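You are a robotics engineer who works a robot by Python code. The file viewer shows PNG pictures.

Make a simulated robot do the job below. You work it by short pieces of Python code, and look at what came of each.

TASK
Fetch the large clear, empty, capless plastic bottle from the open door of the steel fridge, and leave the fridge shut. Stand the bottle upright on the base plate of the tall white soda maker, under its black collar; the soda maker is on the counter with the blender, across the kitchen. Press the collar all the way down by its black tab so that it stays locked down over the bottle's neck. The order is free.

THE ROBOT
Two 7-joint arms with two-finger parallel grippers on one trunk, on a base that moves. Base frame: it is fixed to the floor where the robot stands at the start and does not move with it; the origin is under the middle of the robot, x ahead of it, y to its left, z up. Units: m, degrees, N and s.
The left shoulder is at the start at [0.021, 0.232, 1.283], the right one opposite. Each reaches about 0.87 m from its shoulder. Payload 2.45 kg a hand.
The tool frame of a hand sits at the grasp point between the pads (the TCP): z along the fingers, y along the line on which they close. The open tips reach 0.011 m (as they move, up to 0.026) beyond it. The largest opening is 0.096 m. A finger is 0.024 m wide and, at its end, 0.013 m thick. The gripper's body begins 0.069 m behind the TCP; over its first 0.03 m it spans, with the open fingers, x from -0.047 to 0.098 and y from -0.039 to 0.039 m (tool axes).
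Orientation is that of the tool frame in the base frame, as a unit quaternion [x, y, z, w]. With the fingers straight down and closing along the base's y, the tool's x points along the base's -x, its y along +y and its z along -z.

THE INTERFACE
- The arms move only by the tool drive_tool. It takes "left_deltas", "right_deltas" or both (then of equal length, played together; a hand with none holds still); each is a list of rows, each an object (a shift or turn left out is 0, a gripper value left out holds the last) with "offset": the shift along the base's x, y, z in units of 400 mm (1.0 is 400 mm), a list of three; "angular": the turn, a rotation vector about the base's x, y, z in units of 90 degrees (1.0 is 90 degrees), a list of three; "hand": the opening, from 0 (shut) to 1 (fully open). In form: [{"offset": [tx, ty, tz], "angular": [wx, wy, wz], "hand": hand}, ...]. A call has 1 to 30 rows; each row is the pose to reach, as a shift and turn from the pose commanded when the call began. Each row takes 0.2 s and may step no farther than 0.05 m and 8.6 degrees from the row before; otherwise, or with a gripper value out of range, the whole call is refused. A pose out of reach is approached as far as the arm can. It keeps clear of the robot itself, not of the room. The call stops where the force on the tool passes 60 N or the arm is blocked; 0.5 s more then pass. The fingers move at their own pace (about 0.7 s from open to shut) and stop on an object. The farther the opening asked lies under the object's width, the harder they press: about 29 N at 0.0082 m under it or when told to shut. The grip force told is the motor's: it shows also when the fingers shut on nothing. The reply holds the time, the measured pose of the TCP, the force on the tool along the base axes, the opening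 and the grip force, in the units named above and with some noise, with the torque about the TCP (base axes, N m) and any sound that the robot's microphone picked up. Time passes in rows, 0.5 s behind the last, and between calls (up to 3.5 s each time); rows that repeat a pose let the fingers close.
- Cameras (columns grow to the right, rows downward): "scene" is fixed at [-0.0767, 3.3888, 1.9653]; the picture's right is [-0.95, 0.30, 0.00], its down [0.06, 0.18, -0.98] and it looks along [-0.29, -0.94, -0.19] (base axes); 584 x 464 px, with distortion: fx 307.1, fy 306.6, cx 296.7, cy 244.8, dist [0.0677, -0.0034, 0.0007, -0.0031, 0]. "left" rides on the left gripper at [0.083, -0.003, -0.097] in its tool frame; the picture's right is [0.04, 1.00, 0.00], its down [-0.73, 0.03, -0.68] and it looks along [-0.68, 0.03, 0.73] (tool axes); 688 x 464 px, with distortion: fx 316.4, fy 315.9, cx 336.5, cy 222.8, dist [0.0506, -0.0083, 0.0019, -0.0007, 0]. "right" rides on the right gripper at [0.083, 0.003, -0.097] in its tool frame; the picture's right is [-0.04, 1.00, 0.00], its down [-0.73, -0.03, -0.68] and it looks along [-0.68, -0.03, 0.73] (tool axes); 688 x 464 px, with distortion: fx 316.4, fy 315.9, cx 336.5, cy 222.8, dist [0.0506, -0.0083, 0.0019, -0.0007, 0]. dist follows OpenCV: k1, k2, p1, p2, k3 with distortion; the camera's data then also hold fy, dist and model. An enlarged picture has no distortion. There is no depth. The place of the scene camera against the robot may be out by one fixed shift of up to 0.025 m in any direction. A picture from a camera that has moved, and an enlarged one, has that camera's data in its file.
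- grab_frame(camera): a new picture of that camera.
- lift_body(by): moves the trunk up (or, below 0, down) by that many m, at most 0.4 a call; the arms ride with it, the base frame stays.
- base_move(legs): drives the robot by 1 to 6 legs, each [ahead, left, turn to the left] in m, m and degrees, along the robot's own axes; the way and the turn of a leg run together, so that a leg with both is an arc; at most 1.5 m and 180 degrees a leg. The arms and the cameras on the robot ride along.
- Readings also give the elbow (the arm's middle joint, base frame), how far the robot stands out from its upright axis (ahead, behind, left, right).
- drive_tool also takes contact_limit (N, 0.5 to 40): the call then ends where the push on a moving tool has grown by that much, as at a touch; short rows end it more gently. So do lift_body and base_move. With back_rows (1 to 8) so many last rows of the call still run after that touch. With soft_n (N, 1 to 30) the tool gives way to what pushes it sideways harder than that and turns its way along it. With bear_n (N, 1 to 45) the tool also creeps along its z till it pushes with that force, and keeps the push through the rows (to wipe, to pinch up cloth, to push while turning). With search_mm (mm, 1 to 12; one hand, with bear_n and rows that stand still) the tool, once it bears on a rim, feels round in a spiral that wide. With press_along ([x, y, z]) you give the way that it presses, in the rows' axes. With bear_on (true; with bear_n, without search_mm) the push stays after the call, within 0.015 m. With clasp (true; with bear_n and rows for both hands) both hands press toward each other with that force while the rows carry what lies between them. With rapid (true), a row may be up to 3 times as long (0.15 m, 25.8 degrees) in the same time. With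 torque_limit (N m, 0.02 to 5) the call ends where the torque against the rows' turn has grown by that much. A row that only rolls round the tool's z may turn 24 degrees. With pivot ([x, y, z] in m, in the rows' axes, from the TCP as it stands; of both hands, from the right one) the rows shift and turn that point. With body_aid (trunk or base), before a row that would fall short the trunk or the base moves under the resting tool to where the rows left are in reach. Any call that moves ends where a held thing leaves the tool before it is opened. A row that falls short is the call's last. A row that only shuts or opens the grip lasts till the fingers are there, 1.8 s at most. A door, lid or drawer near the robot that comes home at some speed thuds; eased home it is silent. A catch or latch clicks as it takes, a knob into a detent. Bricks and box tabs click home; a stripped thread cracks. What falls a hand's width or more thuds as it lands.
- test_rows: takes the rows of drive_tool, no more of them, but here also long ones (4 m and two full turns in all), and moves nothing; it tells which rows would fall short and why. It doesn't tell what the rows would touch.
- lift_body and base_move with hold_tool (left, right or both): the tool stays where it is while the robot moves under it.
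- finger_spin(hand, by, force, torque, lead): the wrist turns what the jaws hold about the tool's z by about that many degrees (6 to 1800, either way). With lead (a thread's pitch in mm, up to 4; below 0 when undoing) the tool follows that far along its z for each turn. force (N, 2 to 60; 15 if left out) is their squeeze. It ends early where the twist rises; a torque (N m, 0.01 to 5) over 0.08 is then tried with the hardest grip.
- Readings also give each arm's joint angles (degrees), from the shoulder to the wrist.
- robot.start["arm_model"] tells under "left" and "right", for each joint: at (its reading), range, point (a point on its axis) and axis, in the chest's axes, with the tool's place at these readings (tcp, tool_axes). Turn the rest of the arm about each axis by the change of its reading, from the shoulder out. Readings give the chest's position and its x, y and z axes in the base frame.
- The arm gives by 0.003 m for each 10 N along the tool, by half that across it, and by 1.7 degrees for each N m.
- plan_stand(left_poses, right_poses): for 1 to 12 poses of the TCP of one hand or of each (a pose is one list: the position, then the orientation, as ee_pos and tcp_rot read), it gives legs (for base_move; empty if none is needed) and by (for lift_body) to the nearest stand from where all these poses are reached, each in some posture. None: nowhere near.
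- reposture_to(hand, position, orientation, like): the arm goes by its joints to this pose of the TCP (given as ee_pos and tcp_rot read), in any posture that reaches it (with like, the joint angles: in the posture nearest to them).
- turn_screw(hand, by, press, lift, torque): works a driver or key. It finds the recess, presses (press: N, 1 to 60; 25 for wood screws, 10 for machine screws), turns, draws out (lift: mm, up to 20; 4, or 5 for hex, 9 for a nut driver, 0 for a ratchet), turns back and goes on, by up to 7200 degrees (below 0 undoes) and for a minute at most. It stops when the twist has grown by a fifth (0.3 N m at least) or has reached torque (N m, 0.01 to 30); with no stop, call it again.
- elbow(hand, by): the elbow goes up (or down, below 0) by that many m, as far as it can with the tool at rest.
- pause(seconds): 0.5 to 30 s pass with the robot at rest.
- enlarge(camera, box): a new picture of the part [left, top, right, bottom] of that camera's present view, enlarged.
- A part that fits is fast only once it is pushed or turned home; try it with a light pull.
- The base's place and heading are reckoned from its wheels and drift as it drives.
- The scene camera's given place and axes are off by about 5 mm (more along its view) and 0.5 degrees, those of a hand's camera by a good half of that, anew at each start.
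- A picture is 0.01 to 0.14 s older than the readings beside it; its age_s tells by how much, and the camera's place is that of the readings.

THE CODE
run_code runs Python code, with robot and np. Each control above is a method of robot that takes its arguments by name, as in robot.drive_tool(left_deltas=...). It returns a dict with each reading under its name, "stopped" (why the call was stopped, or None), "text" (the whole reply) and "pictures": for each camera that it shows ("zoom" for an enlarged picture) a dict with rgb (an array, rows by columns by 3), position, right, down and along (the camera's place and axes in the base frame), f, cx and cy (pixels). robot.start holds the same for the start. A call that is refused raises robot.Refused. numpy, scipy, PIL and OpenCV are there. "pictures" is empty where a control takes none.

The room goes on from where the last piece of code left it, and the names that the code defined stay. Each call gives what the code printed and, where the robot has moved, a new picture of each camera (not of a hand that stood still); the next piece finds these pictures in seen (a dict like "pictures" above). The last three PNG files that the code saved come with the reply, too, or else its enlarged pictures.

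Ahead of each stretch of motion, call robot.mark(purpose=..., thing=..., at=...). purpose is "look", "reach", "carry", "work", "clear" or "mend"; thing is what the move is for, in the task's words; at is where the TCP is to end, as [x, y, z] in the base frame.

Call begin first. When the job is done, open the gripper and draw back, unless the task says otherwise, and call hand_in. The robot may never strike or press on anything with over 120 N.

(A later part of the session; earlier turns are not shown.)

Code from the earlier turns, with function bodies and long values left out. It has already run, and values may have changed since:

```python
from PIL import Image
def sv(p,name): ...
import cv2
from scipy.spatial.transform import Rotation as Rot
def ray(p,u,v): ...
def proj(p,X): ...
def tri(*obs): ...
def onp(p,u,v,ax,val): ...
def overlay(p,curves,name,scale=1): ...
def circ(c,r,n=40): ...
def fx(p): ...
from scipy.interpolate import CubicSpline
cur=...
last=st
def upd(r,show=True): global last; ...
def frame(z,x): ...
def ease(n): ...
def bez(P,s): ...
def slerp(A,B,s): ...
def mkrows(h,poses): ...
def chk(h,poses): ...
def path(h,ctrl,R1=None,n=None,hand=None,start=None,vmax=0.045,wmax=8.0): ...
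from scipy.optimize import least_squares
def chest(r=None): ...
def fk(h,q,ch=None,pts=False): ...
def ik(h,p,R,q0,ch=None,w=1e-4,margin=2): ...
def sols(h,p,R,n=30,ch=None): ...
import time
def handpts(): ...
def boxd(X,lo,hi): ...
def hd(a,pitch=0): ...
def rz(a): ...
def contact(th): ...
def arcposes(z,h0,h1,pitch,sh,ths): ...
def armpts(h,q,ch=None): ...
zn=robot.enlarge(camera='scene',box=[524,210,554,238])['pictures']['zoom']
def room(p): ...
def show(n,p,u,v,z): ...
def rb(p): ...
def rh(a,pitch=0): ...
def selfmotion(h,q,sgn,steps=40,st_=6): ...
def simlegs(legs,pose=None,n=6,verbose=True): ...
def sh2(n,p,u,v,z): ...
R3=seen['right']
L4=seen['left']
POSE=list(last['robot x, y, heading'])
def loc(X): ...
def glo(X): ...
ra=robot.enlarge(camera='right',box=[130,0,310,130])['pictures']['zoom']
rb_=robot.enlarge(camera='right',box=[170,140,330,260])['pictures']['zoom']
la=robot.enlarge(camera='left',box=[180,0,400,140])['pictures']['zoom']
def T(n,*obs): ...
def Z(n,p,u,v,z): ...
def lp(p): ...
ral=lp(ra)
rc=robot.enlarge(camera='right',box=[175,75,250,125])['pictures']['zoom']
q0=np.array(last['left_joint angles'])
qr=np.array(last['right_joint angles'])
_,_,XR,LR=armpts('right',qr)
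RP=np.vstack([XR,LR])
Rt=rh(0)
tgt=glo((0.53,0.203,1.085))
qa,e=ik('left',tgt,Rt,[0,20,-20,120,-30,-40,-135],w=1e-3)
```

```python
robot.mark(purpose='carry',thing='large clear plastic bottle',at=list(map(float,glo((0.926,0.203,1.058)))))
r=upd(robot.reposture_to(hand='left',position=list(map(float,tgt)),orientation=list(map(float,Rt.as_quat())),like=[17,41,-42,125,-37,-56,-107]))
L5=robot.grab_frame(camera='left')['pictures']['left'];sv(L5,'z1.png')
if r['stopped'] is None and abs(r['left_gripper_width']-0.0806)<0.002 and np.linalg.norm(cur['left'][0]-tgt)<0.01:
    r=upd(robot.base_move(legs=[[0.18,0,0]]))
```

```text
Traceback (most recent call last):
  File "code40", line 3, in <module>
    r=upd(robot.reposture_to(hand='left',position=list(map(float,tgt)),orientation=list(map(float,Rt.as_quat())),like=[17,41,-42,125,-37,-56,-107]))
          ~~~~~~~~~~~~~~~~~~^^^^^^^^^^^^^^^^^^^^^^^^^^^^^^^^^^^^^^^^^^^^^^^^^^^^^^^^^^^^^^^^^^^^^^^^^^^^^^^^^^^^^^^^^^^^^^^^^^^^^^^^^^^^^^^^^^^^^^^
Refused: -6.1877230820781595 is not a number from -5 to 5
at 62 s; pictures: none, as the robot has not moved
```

```python
q1=np.array([17,41,-42,125,-37,-56,-107.]);q1,e=ik('left',tgt,Rt,q1,w=1e-3)
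off0=cur['left'][0]-fk('left',q0)[0]
fwd=[(glo((0.62,0.203,1.08)),Rt),(glo((0.75,0.203,1.06)),Rt)]
def trial(poses):
    return robot.test_rows(left_deltas=mkrows('left',poses+fwd))['text']
t0=time.time()
pa=[]
for s in ease(20):
    p,R=fk('left',q0+(q1-q0)*s);pa.append((p+off0*(1-s),R))
print(chk('left',pa),trial(pa),time.time()-t0)
def viapath(via,hv,pv,rv=0,n=22):
    Rv=rh(hv,pv)*Rot.from_rotvec([0,0,np.radians(rv)])
    P=np.array([cur['left'][0],glo(via),tgt]);V=np.array([(R*Rt.inv()).as_rotvec() for R in(cur['left'][1],Rv,Rt)])
    cp=CubicSpline([0,0.45,1],P);cv=CubicSpline([0,0.45,1],V)
    return [(cp(s),Rot.from_rotvec(cv(s))*Rt) for s in ease(n)]
for via,hv,pv in[((0.36,0.2,1.2),-50,0),((0.38,0.27,1.15),-45,10),((0.38,0.3,1.1),-40,20),((0.38,0.3,1.05),-35,30),((0.4,0.25,1.18),-45,10)]:
    pa=viapath(via,hv,pv);print(via,hv,pv,chk('left',pa),trial(pa)[:170])
```

```text
(20, np.float64(0.0346), np.float64(7.56)) every row is in reach 0.27257466316223145
(0.36, 0.2, 1.2) -50 0 (22, np.float64(0.0255), np.float64(5.8)) left hand would fall short: row 6, 7, 8, 9, 10, 11, 12, 13, 14, 15, 16, 17, 18, 19, 20, 21, 22, 23, 24 (row 6: joint 4 at its end (1 is at the shoulder); short by 0.026 m
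(0.38, 0.27, 1.15) -45 10 (22, np.float64(0.0168), np.float64(5.31)) every row is in reach
(0.38, 0.3, 1.1) -40 20 (22, np.float64(0.017), np.float64(5.18)) every row is in reach
(0.38, 0.3, 1.05) -35 30 (22, np.float64(0.0173), np.float64(5.43)) every row is in reach
(0.4, 0.25, 1.18) -45 10 (22, np.float64(0.021), np.float64(5.31)) every row is in reach
at 62 s; pictures: scene
```

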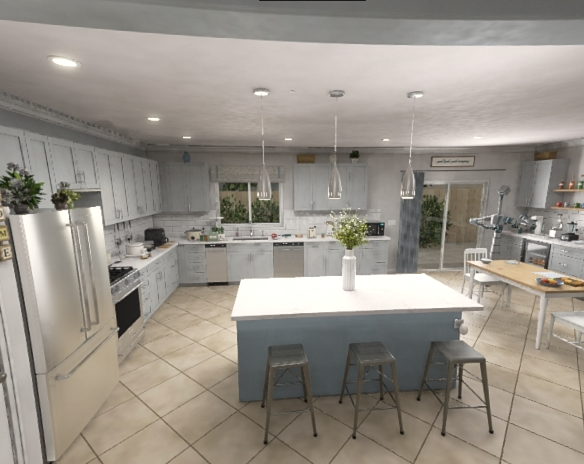

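```python
fwd=[(glo(P_),rh(0,pt)) for P_,pt in(((0.62,0.203,1.08),0),((0.75,0.203,1.06),0),((0.63,0.203,1.07),0),((0.59,0.203,1.16),12),((0.61,0.203,1.27),25),((0.655,0.203,1.245),25),((0.655,0.203,1.17),25))]
for via,hv,pv in[((0.40,0.29,1.11),-30,0),((0.40,0.29,1.11),-40,0),((0.39,0.29,1.13),-45,0),((0.40,0.29,1.11),-35,10),((0.39,0.28,1.13),-42,8),((0.38,0.27,1.15),-45,10),((0.38,0.3,1.1),-40,20)]:
    pa=viapath(via,hv,pv,n=18);print(via,hv,pv,chk('left',pa),trial(pa)[:200])
```

```text
(0.4, 0.29, 1.11) -30 0 (18, np.float64(0.0195), np.float64(3.99)) left hand would fall short: row 6, 7, 8, 9, 10, 11, 12, 13, 14, 15, 16, 17, 18, 19, 20, 21, 22, 23, 24, 25 (row 6: joint 3, 7 at its end (1 is at the shoulder); short by 0.01 m and 0.0 degrees; anothe
(0.4, 0.29, 1.11) -40 0 (18, np.float64(0.0195), np.float64(5.53)) left hand would fall short: row 9, 10, 11, 12, 13, 14, 15, 16, 17, 18, 19, 20, 21, 22, 23, 24, 25 (row 9: joint 3, 7 at its end (1 is at the shoulder); short by 0.011 m and 1.0 degrees; another postur
(0.39, 0.29, 1.13) -45 0 (18, np.float64(0.0199), np.float64(6.3)) left hand would fall short: row 11, 12, 13, 14, 15, 16, 17, 18, 19, 20, 21, 22, 23, 24, 25 (row 11: joint 3, 7 at its end (1 is at the shoulder); short by 0.021 m and 4.0 degrees; another posture of t
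(0.4, 0.29, 1.11) -35 10 (18, np.float64(0.0195), np.float64(5.0)) every row is in reach
(0.39, 0.28, 1.13) -42 8 (18, np.float64(0.0196), np.float64(5.96)) left hand would fall short: row 10, 11, 12, 13, 14, 15, 16, 17, 18, 19, 20, 21, 22, 23, 24, 25 (row 10: joint 3, 7 at its end (1 is at the shoulder); short by 0.009 m and 1.0 degrees; another posture 
(0.38, 0.27, 1.15) -45 10 (18, np.float64(0.0205), np.float64(6.48)) every row is in reach
(0.38, 0.3, 1.1) -40 20 (18, np.float64(0.0208), np.float64(6.3)) every row is in reach
at 62 s; pictures: scene
```

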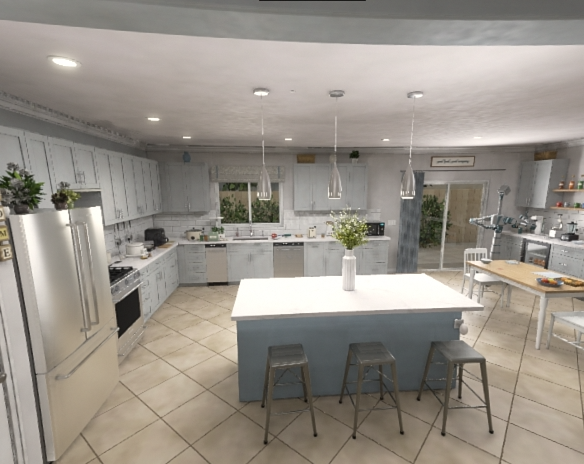

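```python
pa=viapath((0.385,0.295,1.10),-38,18,n=18);t=trial(pa);print(chk('left',pa),t)
if 'every row' in t:
    robot.mark(purpose='carry',thing='large clear plastic bottle',at=list(map(float,glo((0.926,0.203,1.058)))))
    r=upd(robot.drive_tool(left_deltas=mkrows('left',pa)))
    L5=robot.grab_frame(camera='left')['pictures']['left']
    if r['stopped'] is None and abs(r['left_gripper_width']-0.0806)<0.002 and np.linalg.norm(cur['left'][0]-tgt)<0.01:
        r=upd(robot.base_move(legs=[[0.18,0,0]]))
        print(loc(cur['left'][0]),loc(cur['right'][0]))
```

```text
(18, np.float64(0.0202), np.float64(5.89)) every row is in reach
clock: 66.4
left_ee_pos: [-6.1864, -1.0265, 1.0859]
left_tcp_rot: [-0.1, -0.699, -0.097, 0.701]
left_wrist_force: [0.4, 0.9, -1.4]
left_torque: [-0.03, -0.02, -0.02]
left_gripper_width: 0.0806
left_grasp_force: 23.0
left_joint angles: [80.5, 49.5, -118.8, 125.8, -31.1, -85.1, -65.7]
left_elbow: [-6.005, -1.3663, 1.2316]
right_ee_pos: [-6.0913, -0.7339, 1.3429]
right_tcp_rot: [0.012, 0.709, 0.015, -0.705]
right_wrist_force: [0.0, -0.1, 0.8]
right_torque: [0.03, -0.03, 0.03]
right_gripper_width: 0.0
right_grasp_force: 23.2
right_joint angles: [67.3, 40.5, -52.0, 136.3, 10.0, -78.4, -118.8]
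right_elbow: [-5.7816, -0.4827, 1.196]
left joints allow a turn about the tool's z of: [120.0, -360.0]
trunk travel left (down, up): [-0.45, 0.117]
robot x, y, heading: [-5.6219, -0.9787, 164.0]
stands out: [0.542, 0.298, 0.552, 0.515]
chest position: [-5.6332, -0.9781, 1.2863]
chest axes: [[-0.9608, 0.2771, -0.0103], [-0.2771, -0.9608, -0.0001], [-0.0099, 0.0027, 0.9999]]
clock: 68.3
left_ee_pos: [-6.3665, -0.9733, 1.0864]
left_tcp_rot: [0.101, 0.701, 0.098, -0.699]
left_wrist_force: [-0.8, 0.2, -1.6]
left_torque: [-0.01, -0.02, 0.0]
left_gripper_width: 0.0806
left_grasp_force: 23.1
left_joint angles: [80.7, 49.6, -118.8, 125.9, -30.9, -84.8, -65.7]
left_elbow: [-6.1879, -1.3164, 1.2319]
right_ee_pos: [-6.2711, -0.6827, 1.3426]
right_tcp_rot: [0.012, 0.709, 0.016, -0.705]
right_wrist_force: [0.1, 0.0, -0.8]
right_torque: [0.04, 0.0, -0.01]
right_gripper_width: 0.0
right_grasp_force: 22.6
right_joint angles: [67.3, 40.6, -52.0, 136.3, 10.0, -78.4, -118.8]
right_elbow: [-5.9559, -0.4281, 1.1964]
trunk travel left (down, up): [-0.454, 0.112]
robot x, y, heading: [-5.8021, -0.9259, 163.3]
stands out: [0.543, 0.297, 0.553, 0.515]
chest position: [-5.8143, -0.9277, 1.2863]
chest axes: [[-0.9598, 0.2805, -0.0112], [-0.2805, -0.9598, -0.0004], [-0.0109, 0.0028, 0.9999]]
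[0.7169 0.1999 1.0864] [ 0.7053 -0.1057  1.3426]
at 68 s; pictures: scene, right, left
```

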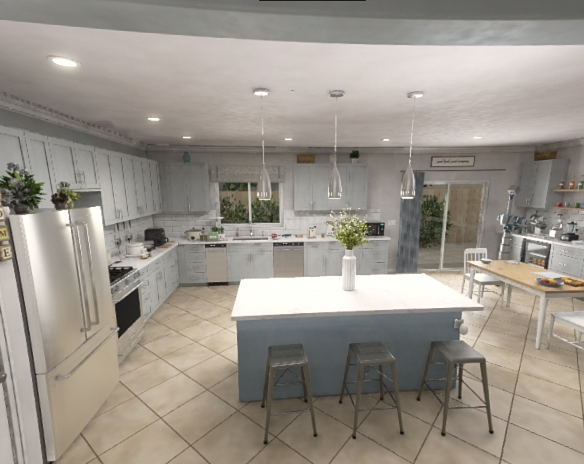

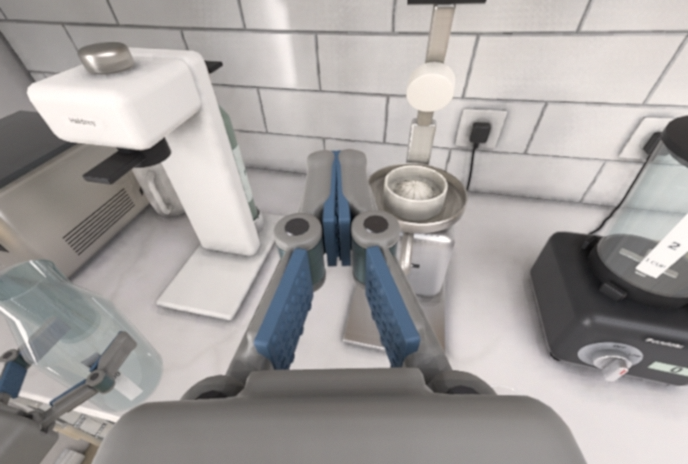

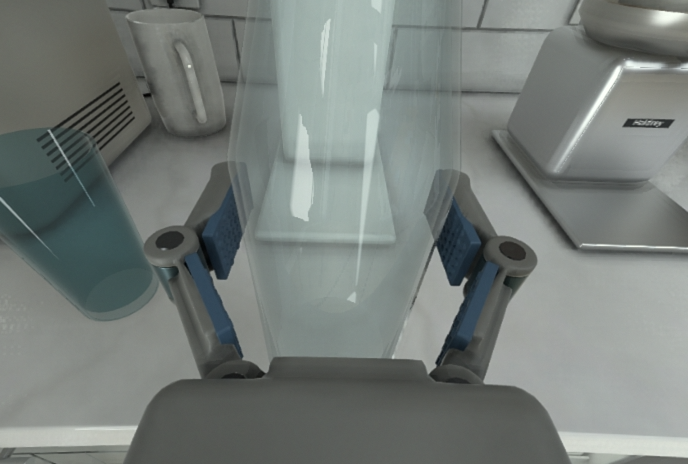

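```python
R4=lp(seen['right']);L6=lp(seen['left'])
def zoom(cam,box,name=None):
    p=robot.enlarge(camera=cam,box=box)['pictures']['zoom']
    if name: sv(p,name)
    return lp(p)
r4a=zoom('right',[20,30,230,200],'z1.png')
r4b=zoom('right',[140,210,310,330],'z2.png')
l6a=zoom('left',[235,130,420,255],'z3.png')
```

```text
at 68 s; pictures: z1.png, z2.png, z3.png
```

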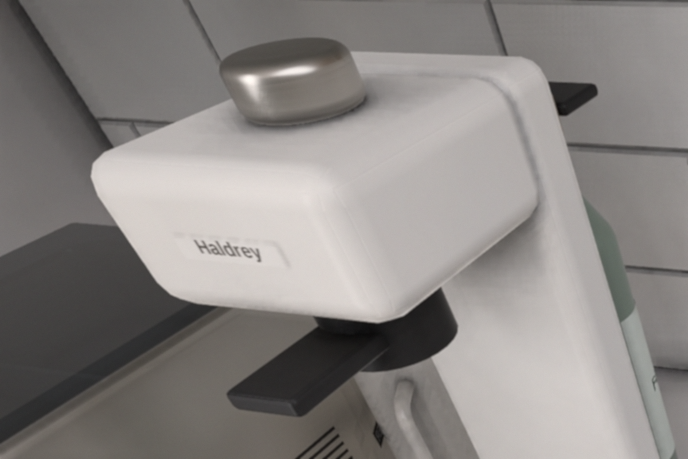

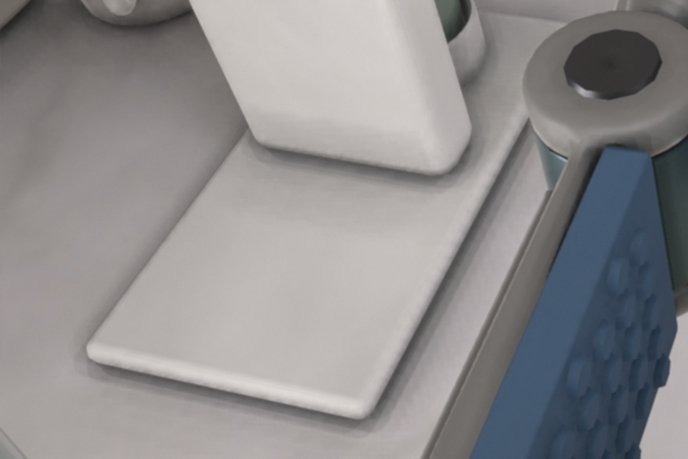

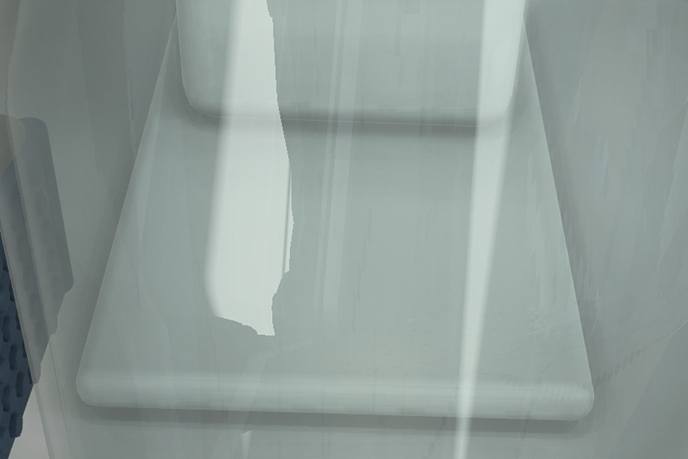

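```python
r4c=zoom('right',[75,125,185,195],'z1.png')
r4d=zoom('right',[0,240,200,420],'z2.png')
sb=robot.enlarge(camera='scene',box=[514,210,554,242])['pictures']['zoom'];sv(sb,'z3.png')
```

```text
at 68 s; pictures: z1.png, z2.png, z3.png
```

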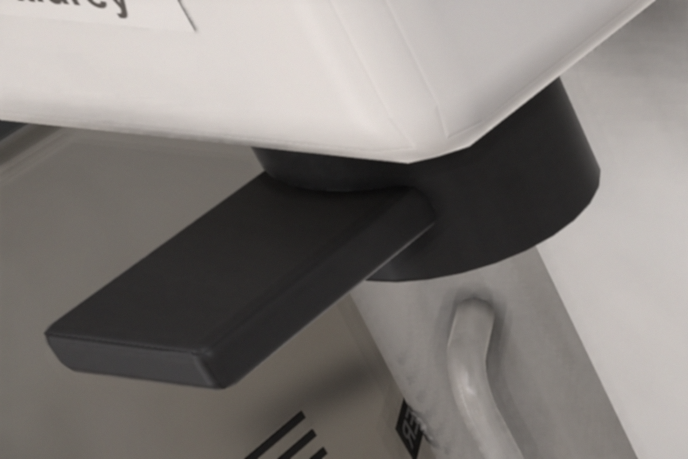

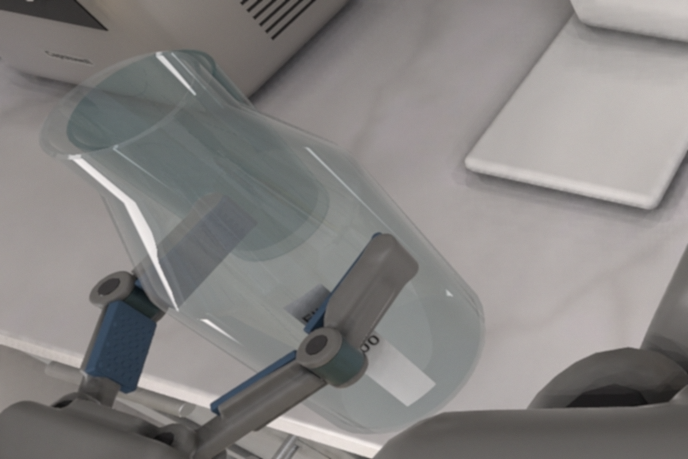

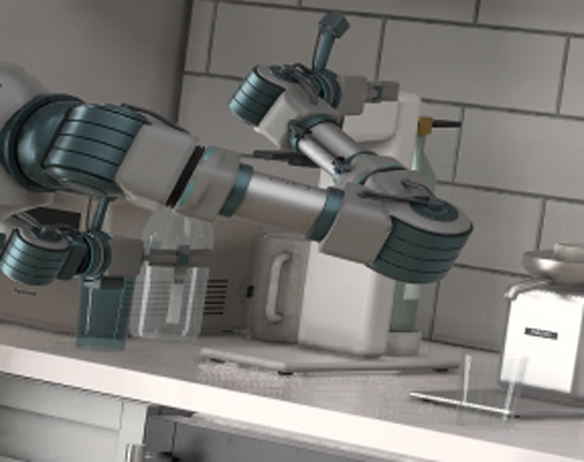

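```python
def Tl(n,*obs):
    X,e=tri(*obs);print(n,X,e);return X
a=Tl('plate FL',(r4b,89,352),(l6a,79,390));b=Tl('plate FR',(r4b,368,410),(l6a,592,404));print('mid',(a+b)/2,'yaw',np.degrees(np.arctan2(a[0]-b[0],a[1]-b[1])))
a=Tl('col FL',(r4b,258,141),(l6a,200,116));b=Tl('col FR',(r4b,436,173),(l6a,502,124));print('mid',(a+b)/2)
# plate side edges from the left camera at z=0.931
for (l_,r_) in(((88,350),(586,365)),((165,35),(528,45))):
    A=onp(l6a,*l_,2,0.931);B_=onp(l6a,*r_,2,0.931);print('plate sides',A,B_,(A+B_)/2)
rcl=lp(rc)
print('two right views:')
Tl('tab TL',(rcl,87,296),(r4c,46,335));Tl('tab TR',(rcl,262,307),(r4c,207,353));Tl('tab BR',(rcl,272,354),(r4c,221,389))
Tl('button',(ral,277,50),(r4a,286,54));Tl('logo',(ral,233,230),(r4a,228,251))
def fitcirc(obs,x0,fixed={}):
    names=['x','y','z','r'];free=[i for i,n in enumerate(names) if n not in fixed]
    def full(v):
        f=np.array(x0,float)
        for n in fixed:f[names.index(n)]=fixed[n]
        f[free]=v;return f
    def res(v):
        f=full(v);out=[]
        for p,pts in obs:
            for u,vv in pts:
                o,d=ray(p,u,vv);X=o+d*(f[2]-o[2])/d[2];out.append(np.linalg.norm(X[:2]-f[:2])-f[3])
        return out
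    s=least_squares(res,np.array(x0,float)[free]);return full(s.x).round(4),np.abs(s.fun).max().round(4)
colpts=[(r4c,[(372,280),(405,281),(450,275),(490,264),(535,246),(575,220),(594,193),(599,176)])]
colpts0=[(rcl,[(360,293),(400,293),(450,287),(500,274),(540,254),(566,231),(575,214)])]
for y in(0.198,0.203,0.208):
    print('collar rim',fitcirc(colpts,[0.926,0.203,1.21,0.032],{'y':y}),fitcirc(colpts0,[0.926,0.203,1.21,0.032],{'y':y}))
tcpL=loc(cur['left'][0]);print('tcp',tcpL,'up',cur['left'][1].apply([1,0,0]))
mouth=[(r4d,[(41,140),(55,105),(95,73),(140,55),(185,50),(205,62),(190,95),(160,123),(120,145),(75,156),(50,153)])]
print('mouth',fitcirc(mouth,[0.717,0.2,1.2,0.025],{'y':tcpL[1]}))
```

```text
plate FL [0.849  0.2749 0.9364] [0.0002, 0.0002]
plate FR [0.8511 0.1302 0.9336] [0.0003, 0.0003]
mid [0.85   0.2026 0.935 ] yaw -0.8314629624156904
col FL [0.9782 0.2557 0.9479] [0.0029, 0.0029]
col FR [0.9746 0.1487 0.9507] [0.0029, 0.0029]
mid [0.9764 0.2022 0.9493]
plate sides [0.8707 0.2769 0.931 ] [0.8695 0.1288 0.931 ] [0.8701 0.2028 0.931 ]
plate sides [1.062  0.2786 0.931 ] [1.0635 0.1265 0.931 ] [1.0627 0.2026 0.931 ]
two right views:
tab TL [0.8333 0.2144 1.2301] [0.0004, 0.0004]
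tab TR [0.8339 0.1819 1.2302] [0.0004, 0.0004]
tab BR [0.8333 0.1826 1.2228] [0.0008, 0.0008]
button [0.9249 0.2023 1.3332] [0.0005, 0.0005]
logo [0.8556 0.1989 1.2828] [0.0005, 0.0005]
collar rim (array([0.9083, 0.198 , 1.2123, 0.0265]), np.float64(0.0003)) (array([0.9086, 0.198 , 1.2111, 0.0272]), np.float64(0.0004))
collar rim (array([0.9127, 0.203 , 1.209 , 0.0269]), np.float64(0.0003)) (array([0.9159, 0.203 , 1.2078, 0.0276]), np.float64(0.0004))
collar rim (array([0.9172, 0.208 , 1.2058, 0.0273]), np.float64(0.0003)) (array([0.9232, 0.208 , 1.2046, 0.028 ]), np.float64(0.0004))
tcp [0.7169 0.1999 1.0864] up [-0.0022  0.0046  1.    ]
mouth (array([0.7207, 0.1999, 1.196 , 0.0239]), np.float64(0.0013))
at 68 s; pictures: none, as the robot has not moved
```

```python
def bearing(p,pts):
    return np.mean([np.arctan2(*ray(p,u,v)[1][[1,0]]) for u,v in pts]),np.degrees([np.arctan2(*ray(p,u,v)[1][[1,0]]) for u,v in pts]).round(2)
def axis_from_sil(p,Lp,Rp,y):
    (a,aa),(b,bb)=bearing(p,Lp),bearing(p,Rp);m=(a+b)/2;o=p['position'];d=(y-o[1])/np.sin(m)
    print(aa,bb,'mid',round(np.degrees(m),3),'x',round(o[0]+d*np.cos(m),4),'r',round(d*np.sin(abs(a-b)/2),4));return m
axis_from_sil(r4c,[(253,148),(264,169)],[(560,79),(580,123),(598,167)],0.203)
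axis_from_sil(rcl,[(229,104),(250,172)],[(545,92),(560,152),(574,210)],0.203)
print('button');axis_from_sil(r4a,[(221,78),(238,110)],[(351,55),(365,90)],0.203)
print('bottle body');axis_from_sil(r4d,[(215,337),(260,378),(305,415)],[(360,165),(420,232),(472,292)],tcpL[1])
l6b=zoom('left',[130,140,550,380],'z1.png')
overlay(r4c,[circ((0.913,0.203,z),0.027) for z in(1.209,1.25)],'z2.png')
```

```text
[51.76 51.77] [44.73 44.71 44.74] mid 48.246 x 0.9125 r 0.0276
[37. 37.] [31.63 31.62 31.62] mid 34.311 x 0.9162 r 0.0278
button
[50.17 50.17] [44.24 44.29] mid 47.217 x 0.9235 r 0.0235
bottle body
[78.69 79.2  79.57] [65.62 65.63 65.73] mid 72.407 x 0.7187 r 0.0409
at 68 s; pictures: z1.png, z2.png
```

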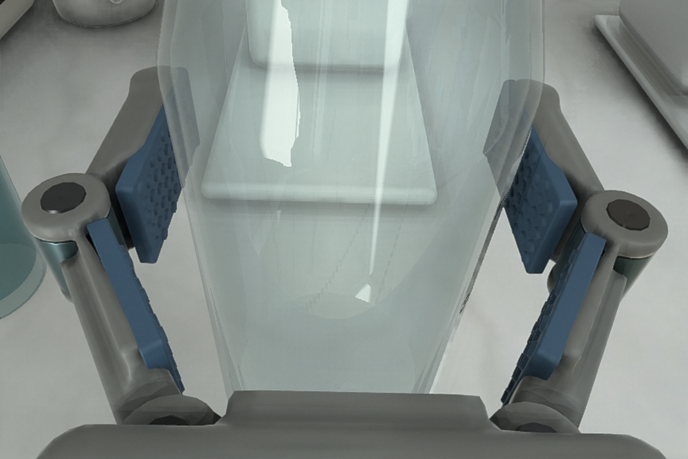

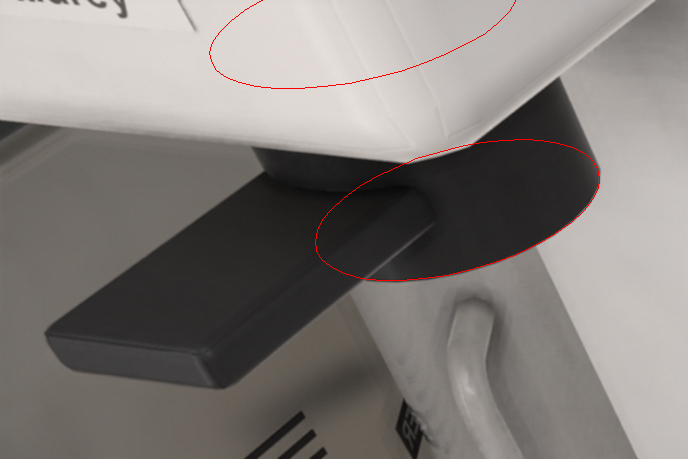

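```python
Rt=hd(POSE[2])
hov=glo((0.9105,0.204,1.075))
pa=path('left',[glo((0.80,0.204,1.080)),glo((0.87,0.204,1.078)),hov],Rt,n=11)
t=robot.test_rows(left_deltas=mkrows('left',pa))['text'];print(chk('left',pa),t)
if 'every row' in t:
    robot.mark(purpose='carry',thing='large clear plastic bottle',at=list(map(float,glo((0.9105,0.204,1.064)))))
    r=upd(robot.drive_tool(left_deltas=mkrows('left',pa)))
    print(loc(cur['left'][0]),cur['left'][1].apply([1,0,0]))
    r5a=zoom('right',[70,120,260,330],'z1.png')
    r5b=zoom('right',[90,130,190,240],'z2.png')
    l7a=zoom('left',[150,180,530,400],'z3.png')
```

```text
(11, np.float64(0.0235), np.float64(0.04)) every row is in reach
clock: 71.7
left_ee_pos: [-6.5543, -0.9241, 1.0727]
left_tcp_rot: [0.102, 0.7, 0.098, -0.7]
left_wrist_force: [-0.2, 0.0, -1.2]
left_torque: [0.0, 0.01, -0.02]
left_gripper_width: 0.0806
left_grasp_force: 22.7
left_joint angles: [81.6, 34.8, -112.8, 84.5, -25.4, -57.7, -55.9]
left_elbow: [-6.2202, -1.2332, 1.2289]
right_ee_pos: [-6.2704, -0.6815, 1.3439]
right_tcp_rot: [0.013, 0.708, 0.015, -0.706]
right_wrist_force: [0.2, -0.3, 0.5]
right_torque: [-0.02, 0.02, -0.03]
right_gripper_width: 0.0
right_grasp_force: 23.2
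right_joint angles: [67.4, 40.5, -52.0, 136.4, 10.1, -78.6, -118.8]
right_elbow: [-5.9574, -0.4304, 1.1932]
left joints allow a turn about the tool's z of: [140.0, -360.0]
trunk travel left (down, up): [-0.454, 0.112]
robot x, y, heading: [-5.8021, -0.9259, 163.3]
stands out: [0.736, 0.297, 0.485, 0.515]
chest position: [-5.8128, -0.9273, 1.2854]
chest axes: [[-0.9598, 0.2805, -0.0107], [-0.2805, -0.9598, -0.0002], [-0.0103, 0.0028, 0.9999]]
[0.9109 0.2044 1.0727] [0.0008 0.0056 1.    ]
at 72 s; pictures: scene, right, left, z1.png, z2.png, z3.png
```

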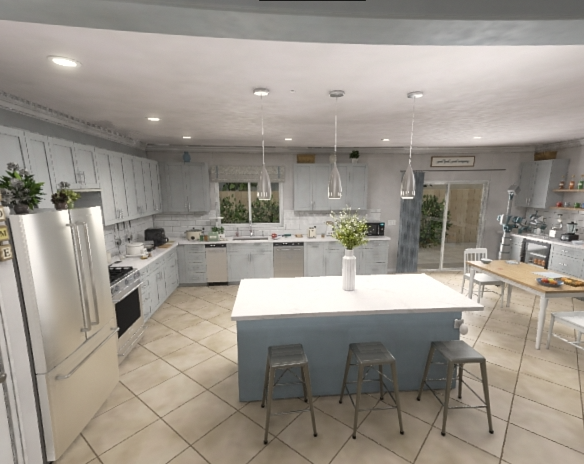

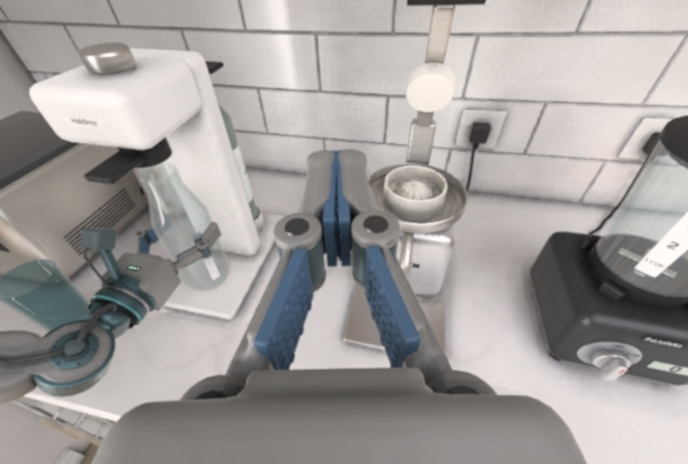

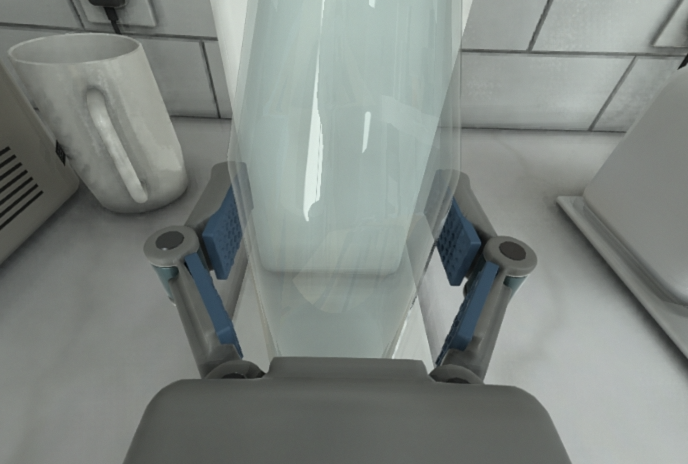

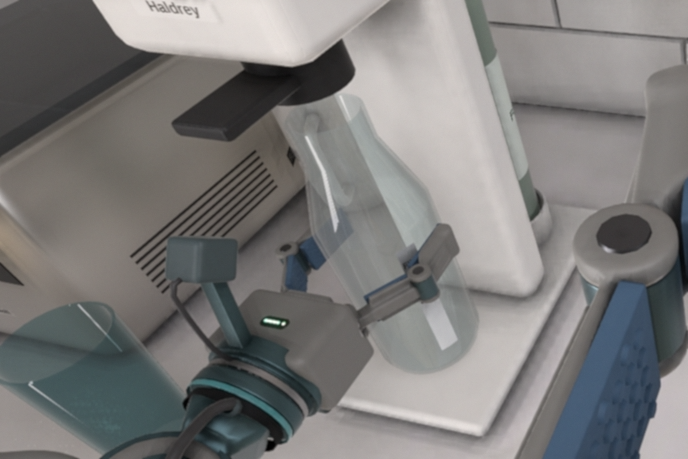

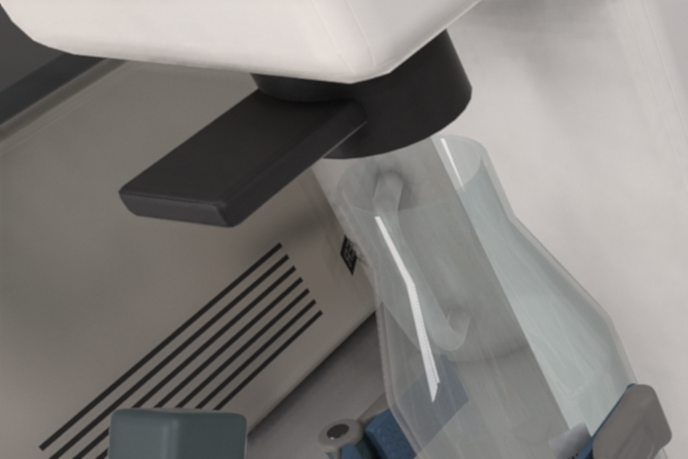

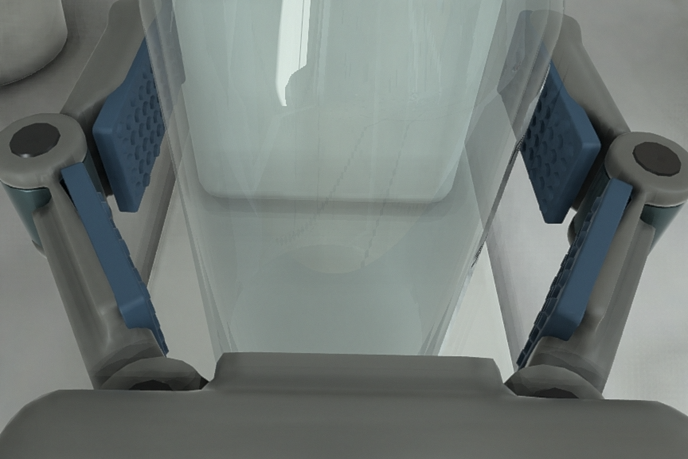

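```python
def enh(p,name,lo=1,hi=99):
    a=np.asarray(p['rgb']).astype('uint8');lab=cv2.cvtColor(a,cv2.COLOR_RGB2LAB)
    lab[...,0]=cv2.createCLAHE(3.0,(4,4)).apply(lab[...,0].copy());o=cv2.cvtColor(lab,cv2.COLOR_LAB2RGB)
    Image.fromarray(o).resize((int(a.shape[1]*1.5),int(a.shape[0]*1.5)),Image.LANCZOS).save(name)
r5c=zoom('right',[112,135,196,205]);enh(r5c,'z1.png')
l7b=zoom('left',[195,0,495,200]);enh(l7b,'z2.png')
l7c=zoom('left',[220,190,460,365]);enh(l7c,'z3.png')
```

```text
at 72 s; pictures: z1.png, z2.png, z3.png
```

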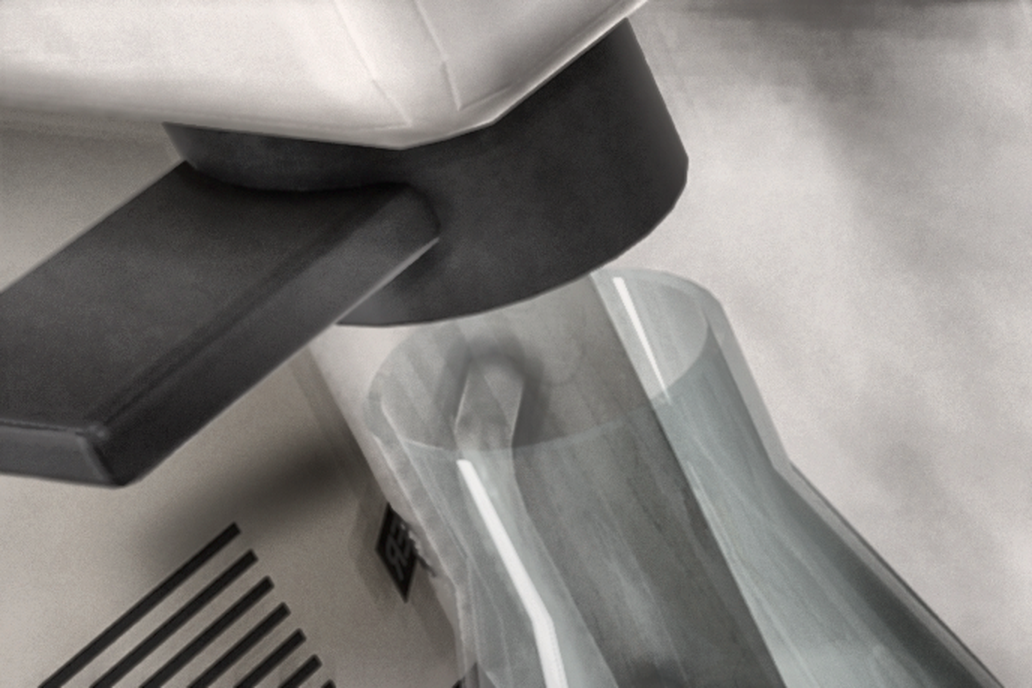

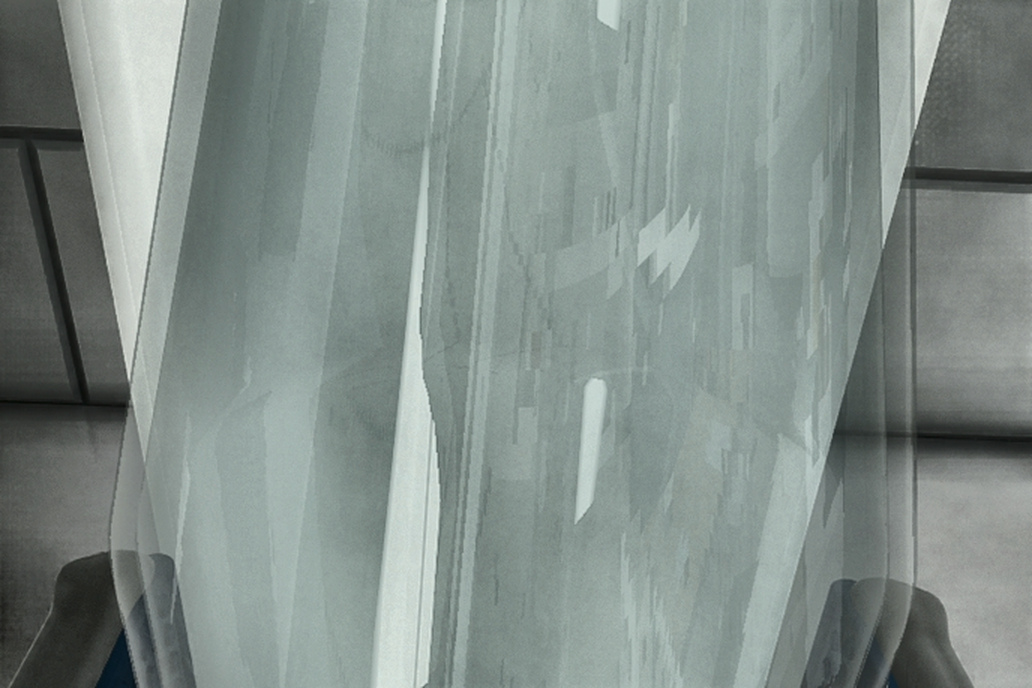

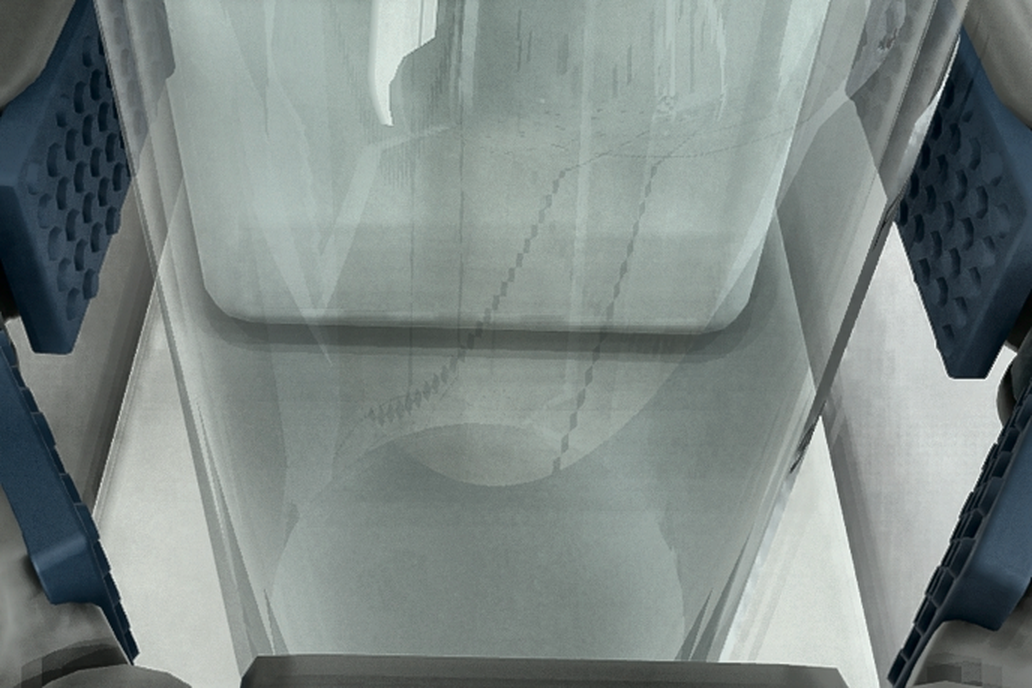

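```python
def s15(pts): return [((u+0.5)/1.5-0.5,(v+0.5)/1.5-0.5) for u,v in pts]
print('collar');mc=axis_from_sil(r5c,s15([(163,124),(183,159)]),s15([(627,20),(657,88),(687,157)]),0.204)
print('neck');mn=axis_from_sil(r5c,s15([(364,422),(405,500),(440,562)]),s15([(722,305),(757,385),(790,461)]),0.204)
print('perp offset neck-collar (m, + = to the left of the ray)',(mn-mc)*0.45)
print('mouth',fitcirc([(r5c,s15([(362,412),(372,378),(415,332),(620,268),(670,273),(712,292)]))],[0.913,0.204,1.18,0.024],{'y':0.204,'r':0.0245}))
print('collar rim',fitcirc([(r5c,s15([(338,324),(390,327),(440,321),(510,303),(580,276),(640,240),(682,198),(689,172)]))],[0.913,0.204,1.21,0.027],{'y':0.204,'r':0.0276}))
def lat(p,Lp,Rp,x,name):
    o=p['position'];(a,aa),(b,bb)=bearing(p,Lp),bearing(p,Rp)
    yl=o[1]+(x-o[0])*np.tan(a);yr=o[1]+(x-o[0])*np.tan(b)
    print(name,aa,bb,'plane mid',round((yl+yr)/2,4),'w',round(yl-yr,4),'bearing mid y',round(o[1]+(x-o[0])*np.tan((a+b)/2),4))
lat(l7b,s15([(58,5),(97,200),(125,350)]),s15([(950,5),(905,180),(830,450)]),0.985,'column top')
lat(l7c,s15([(165,20),(185,180),(203,280)]),s15([(828,10),(780,200),(752,295)]),0.985,'column low')
lat(l7c,s15([(135,210),(178,400),(236,650)]),s15([(893,210),(820,415),(722,650)]),0.913,'bottle')
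A=onp(l7c,*s15([(93,515)])[0],2,0.935);B_=onp(l7c,*s15([(850,520)])[0],2,0.935);print('plate',A,B_,(A+B_)/2)
A=onp(l7c,*s15([(150,290)])[0],2,0.935);B_=onp(l7c,*s15([(797,300)])[0],2,0.935);print('plate',A,B_,(A+B_)/2)
print('bottle floor',fitcirc([(l7c,s15([(272,600),(285,540),(330,478),(400,436),(475,423),(560,440),(630,480),(672,550),(684,630)]))],[0.913,0.204,0.95,0.035],{'z':0.95}))
print(l7c['position'])
```

```text
collar
[51.63 51.62] [44.58 44.57 44.57] mid 48.101 x 0.9128 r 0.0278
neck
[51.15 51.18 51.16] [45.03 45.04 45.05] mid 48.101 x 0.9128 r 0.0242
perp offset neck-collar (m, + = to the left of the ray) -1.4645179560568434e-06
mouth (array([0.9131, 0.204 , 1.1859, 0.0245]), np.float64(0.0003))
collar rim (array([0.913 , 0.204 , 1.2101, 0.0276]), np.float64(0.0003))
column top [17.48 17.39 17.4 ] [-19.74 -19.83 -19.72] plane mid 0.2039 w 0.1163 bearing mid y 0.2043
column low [17.01 17.56 17.63] [-19.68 -19.85 -19.7 ] plane mid 0.2039 w 0.1161 bearing mid y 0.2043
bottle [20.84 20.94 21.01] [-26.33 -26.4  -25.35] plane mid 0.2025 w 0.0877 bearing mid y 0.2034
plate [0.9401 0.2784 0.935 ] [0.9417 0.1301 0.935 ] [0.9409 0.2042 0.935 ]
plate [0.9964 0.2788 0.935 ] [0.9976 0.1308 0.935 ] [0.997  0.2048 0.935 ]
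bottle floor (array([0.917 , 0.2037, 0.95  , 0.0359]), np.float64(0.0008))
[0.8123 0.2078 1.1577]
at 72 s; pictures: none, as the robot has not moved
```

```python
p0,R0_=cur['left']
dy=np.r_[rz(POSE[2])@[0,0.0005],0]
pa=[(p0+dy+[0,0,-z],R0_) for z in np.arange(1,9)*0.002]
robot.mark(purpose='carry',thing='large clear plastic bottle',at=list(map(float,glo((0.911,0.2048,1.064)))))
r=upd(robot.drive_tool(left_deltas=mkrows('left',pa),contact_limit=2.5))
print(r['stopped'],loc(cur['left'][0]))
r6=zoom('right',[70,120,260,330],'z1.png')
```

```text
clock: 74.1
left_ee_pos: [-6.5531, -0.925, 1.0601]
left_tcp_rot: [-0.099, -0.699, -0.1, 0.701]
left_wrist_force: [0.4, 0.2, -0.5]
left_torque: [0.05, 0.0, -0.01]
left_gripper_width: 0.0806
left_grasp_force: 22.5
left_joint angles: [79.9, 34.0, -113.3, 82.5, -27.4, -57.9, -53.6]
left_elbow: [-6.2243, -1.2289, 1.2233]
right_ee_pos: [-6.2697, -0.6824, 1.3443]
right_tcp_rot: [0.014, 0.708, 0.017, -0.706]
right_wrist_force: [-0.3, 0.3, 0.8]
right_torque: [0.0, 0.0, 0.05]
right_gripper_width: 0.0
right_grasp_force: 22.9
right_joint angles: [67.0, 40.6, -52.1, 136.5, 9.6, -78.4, -118.7]
right_elbow: [-5.956, -0.4297, 1.1972]
left joints allow a turn about the tool's z of: [140.0, -360.0]
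trunk travel left (down, up): [-0.457, 0.109]
robot x, y, heading: [-5.8021, -0.9259, 163.3]
stands out: [0.735, 0.297, 0.481, 0.516]
chest position: [-5.8135, -0.9284, 1.2894]
chest axes: [[-0.9598, 0.2805, -0.0101], [-0.2805, -0.9598, -0.0002], [-0.0097, 0.0027, 0.9999]]
stopped in row 8 (left hand): the force on the tool changed by as much as was asked; the commanded pose now lies on the row's line, as far along as the tool got
stopped in row 8 (left hand): the force on the tool changed by as much as was asked; the commanded pose now lies on the row's line, as far along as the tool got [0.9095 0.2049 1.0601]
at 74 s; pictures: scene, left, z1.png
```

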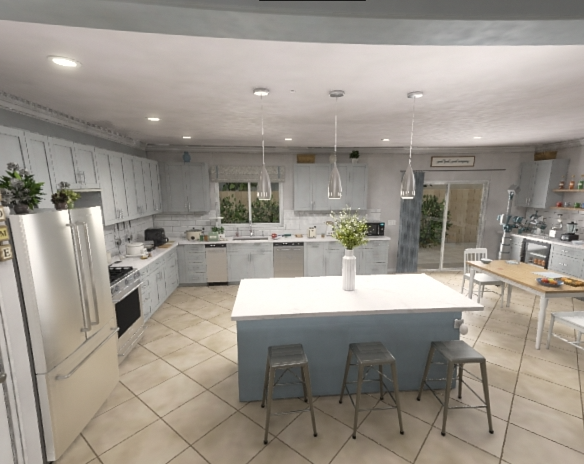

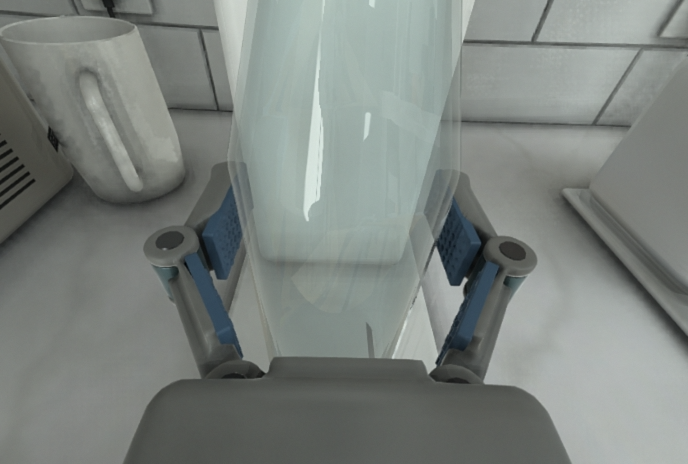

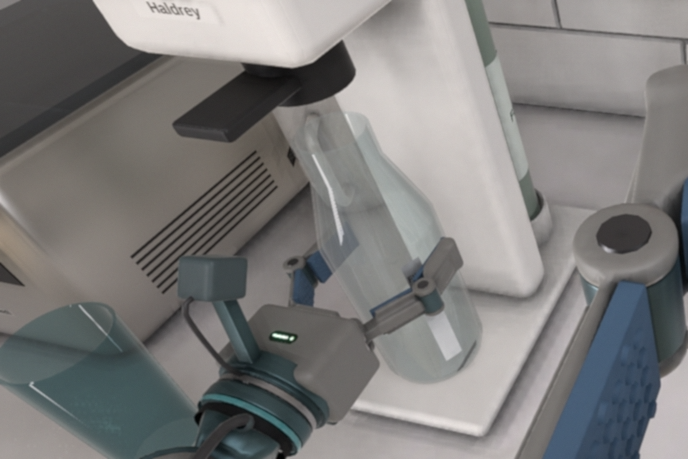

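```python
r6c=zoom('right',[116,140,200,212]);enh(r6c,'z1.png')
cs=[circ((0.9128,0.204,z),r,80) for z,r in((1.2101,0.0277),(1.1733,0.0243),(1.145,0.0243))]
overlay(r6c,cs,'z2.png',scale=1.5)
```

```text
at 74 s; pictures: z1.png, z2.png
```

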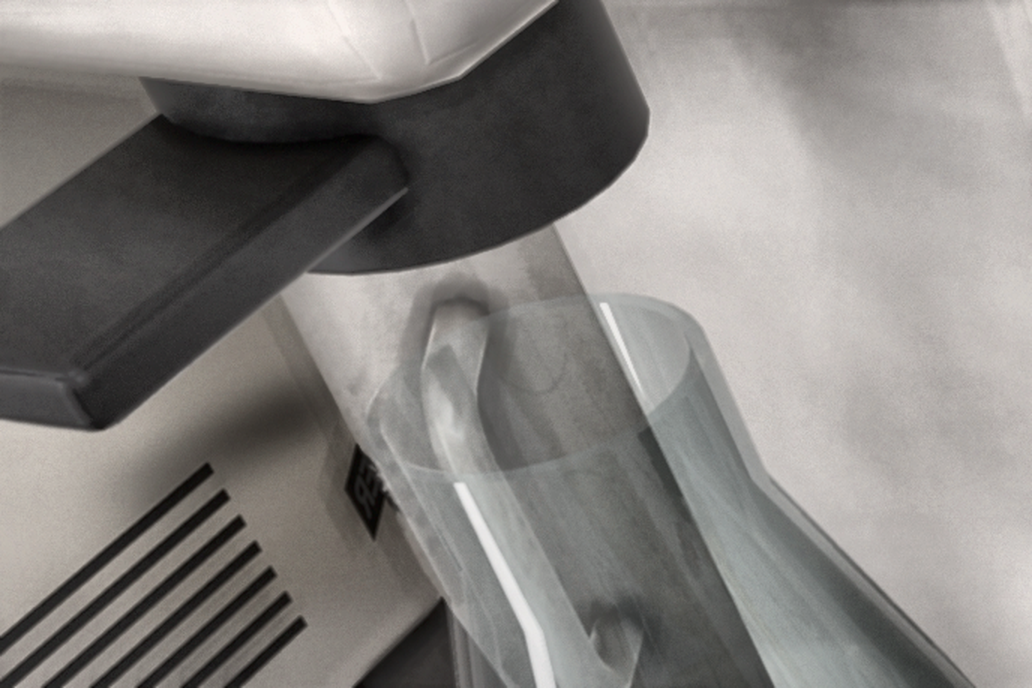

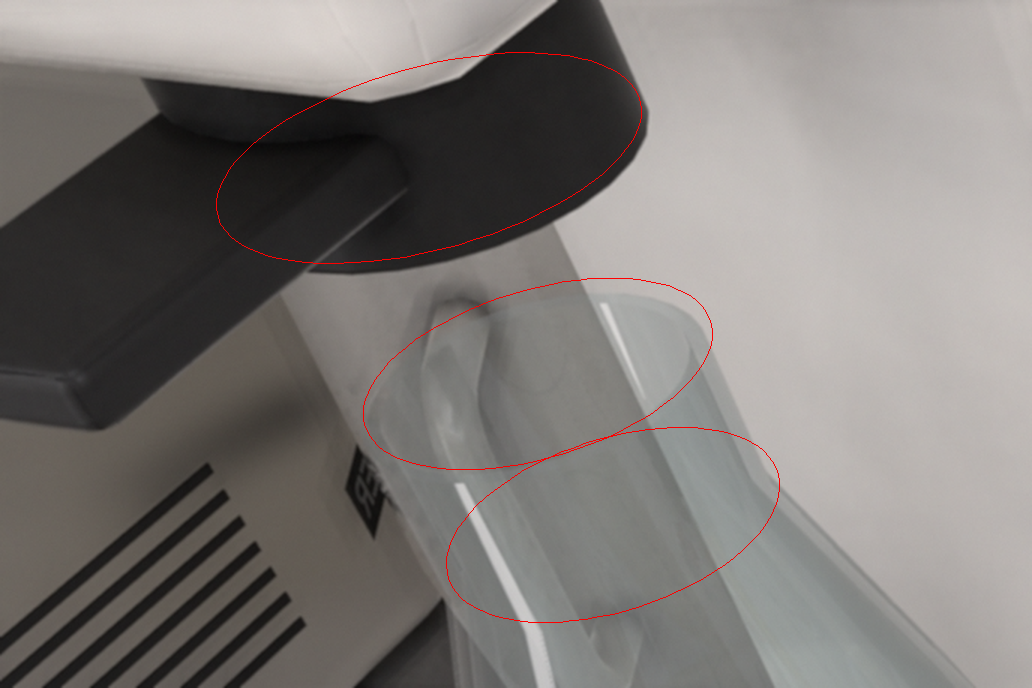

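```python
print('collar');mc=axis_from_sil(r6c,s15([(141,78),(159,112)]),s15([(601,3),(625,57),(647,108)]),0.204)
print('neck');mn=axis_from_sil(r6c,s15([(367,438),(400,502),(435,565)]),s15([(701,325),(735,400),(766,470)]),0.204)
print('perp offset',(mn-mc)*0.45)
r6d=zoom('right',[135,180,245,300]);enh(r6d,'z1.png')
l8b=zoom('left',[195,0,495,200]);enh(l8b,'z2.png')
l8c=zoom('left',[220,190,460,365]);enh(l8c,'z3.png')
```

```text
collar
[51.59 51.61] [44.56 44.55 44.55] mid 48.077 x 0.9131 r 0.0278
neck
[51.24 51.27 51.27] [45.22 45.21 45.21] mid 48.237 x 0.9114 r 0.0238
perp offset 0.0012567390964465797
at 74 s; pictures: z1.png, z2.png, z3.png
```

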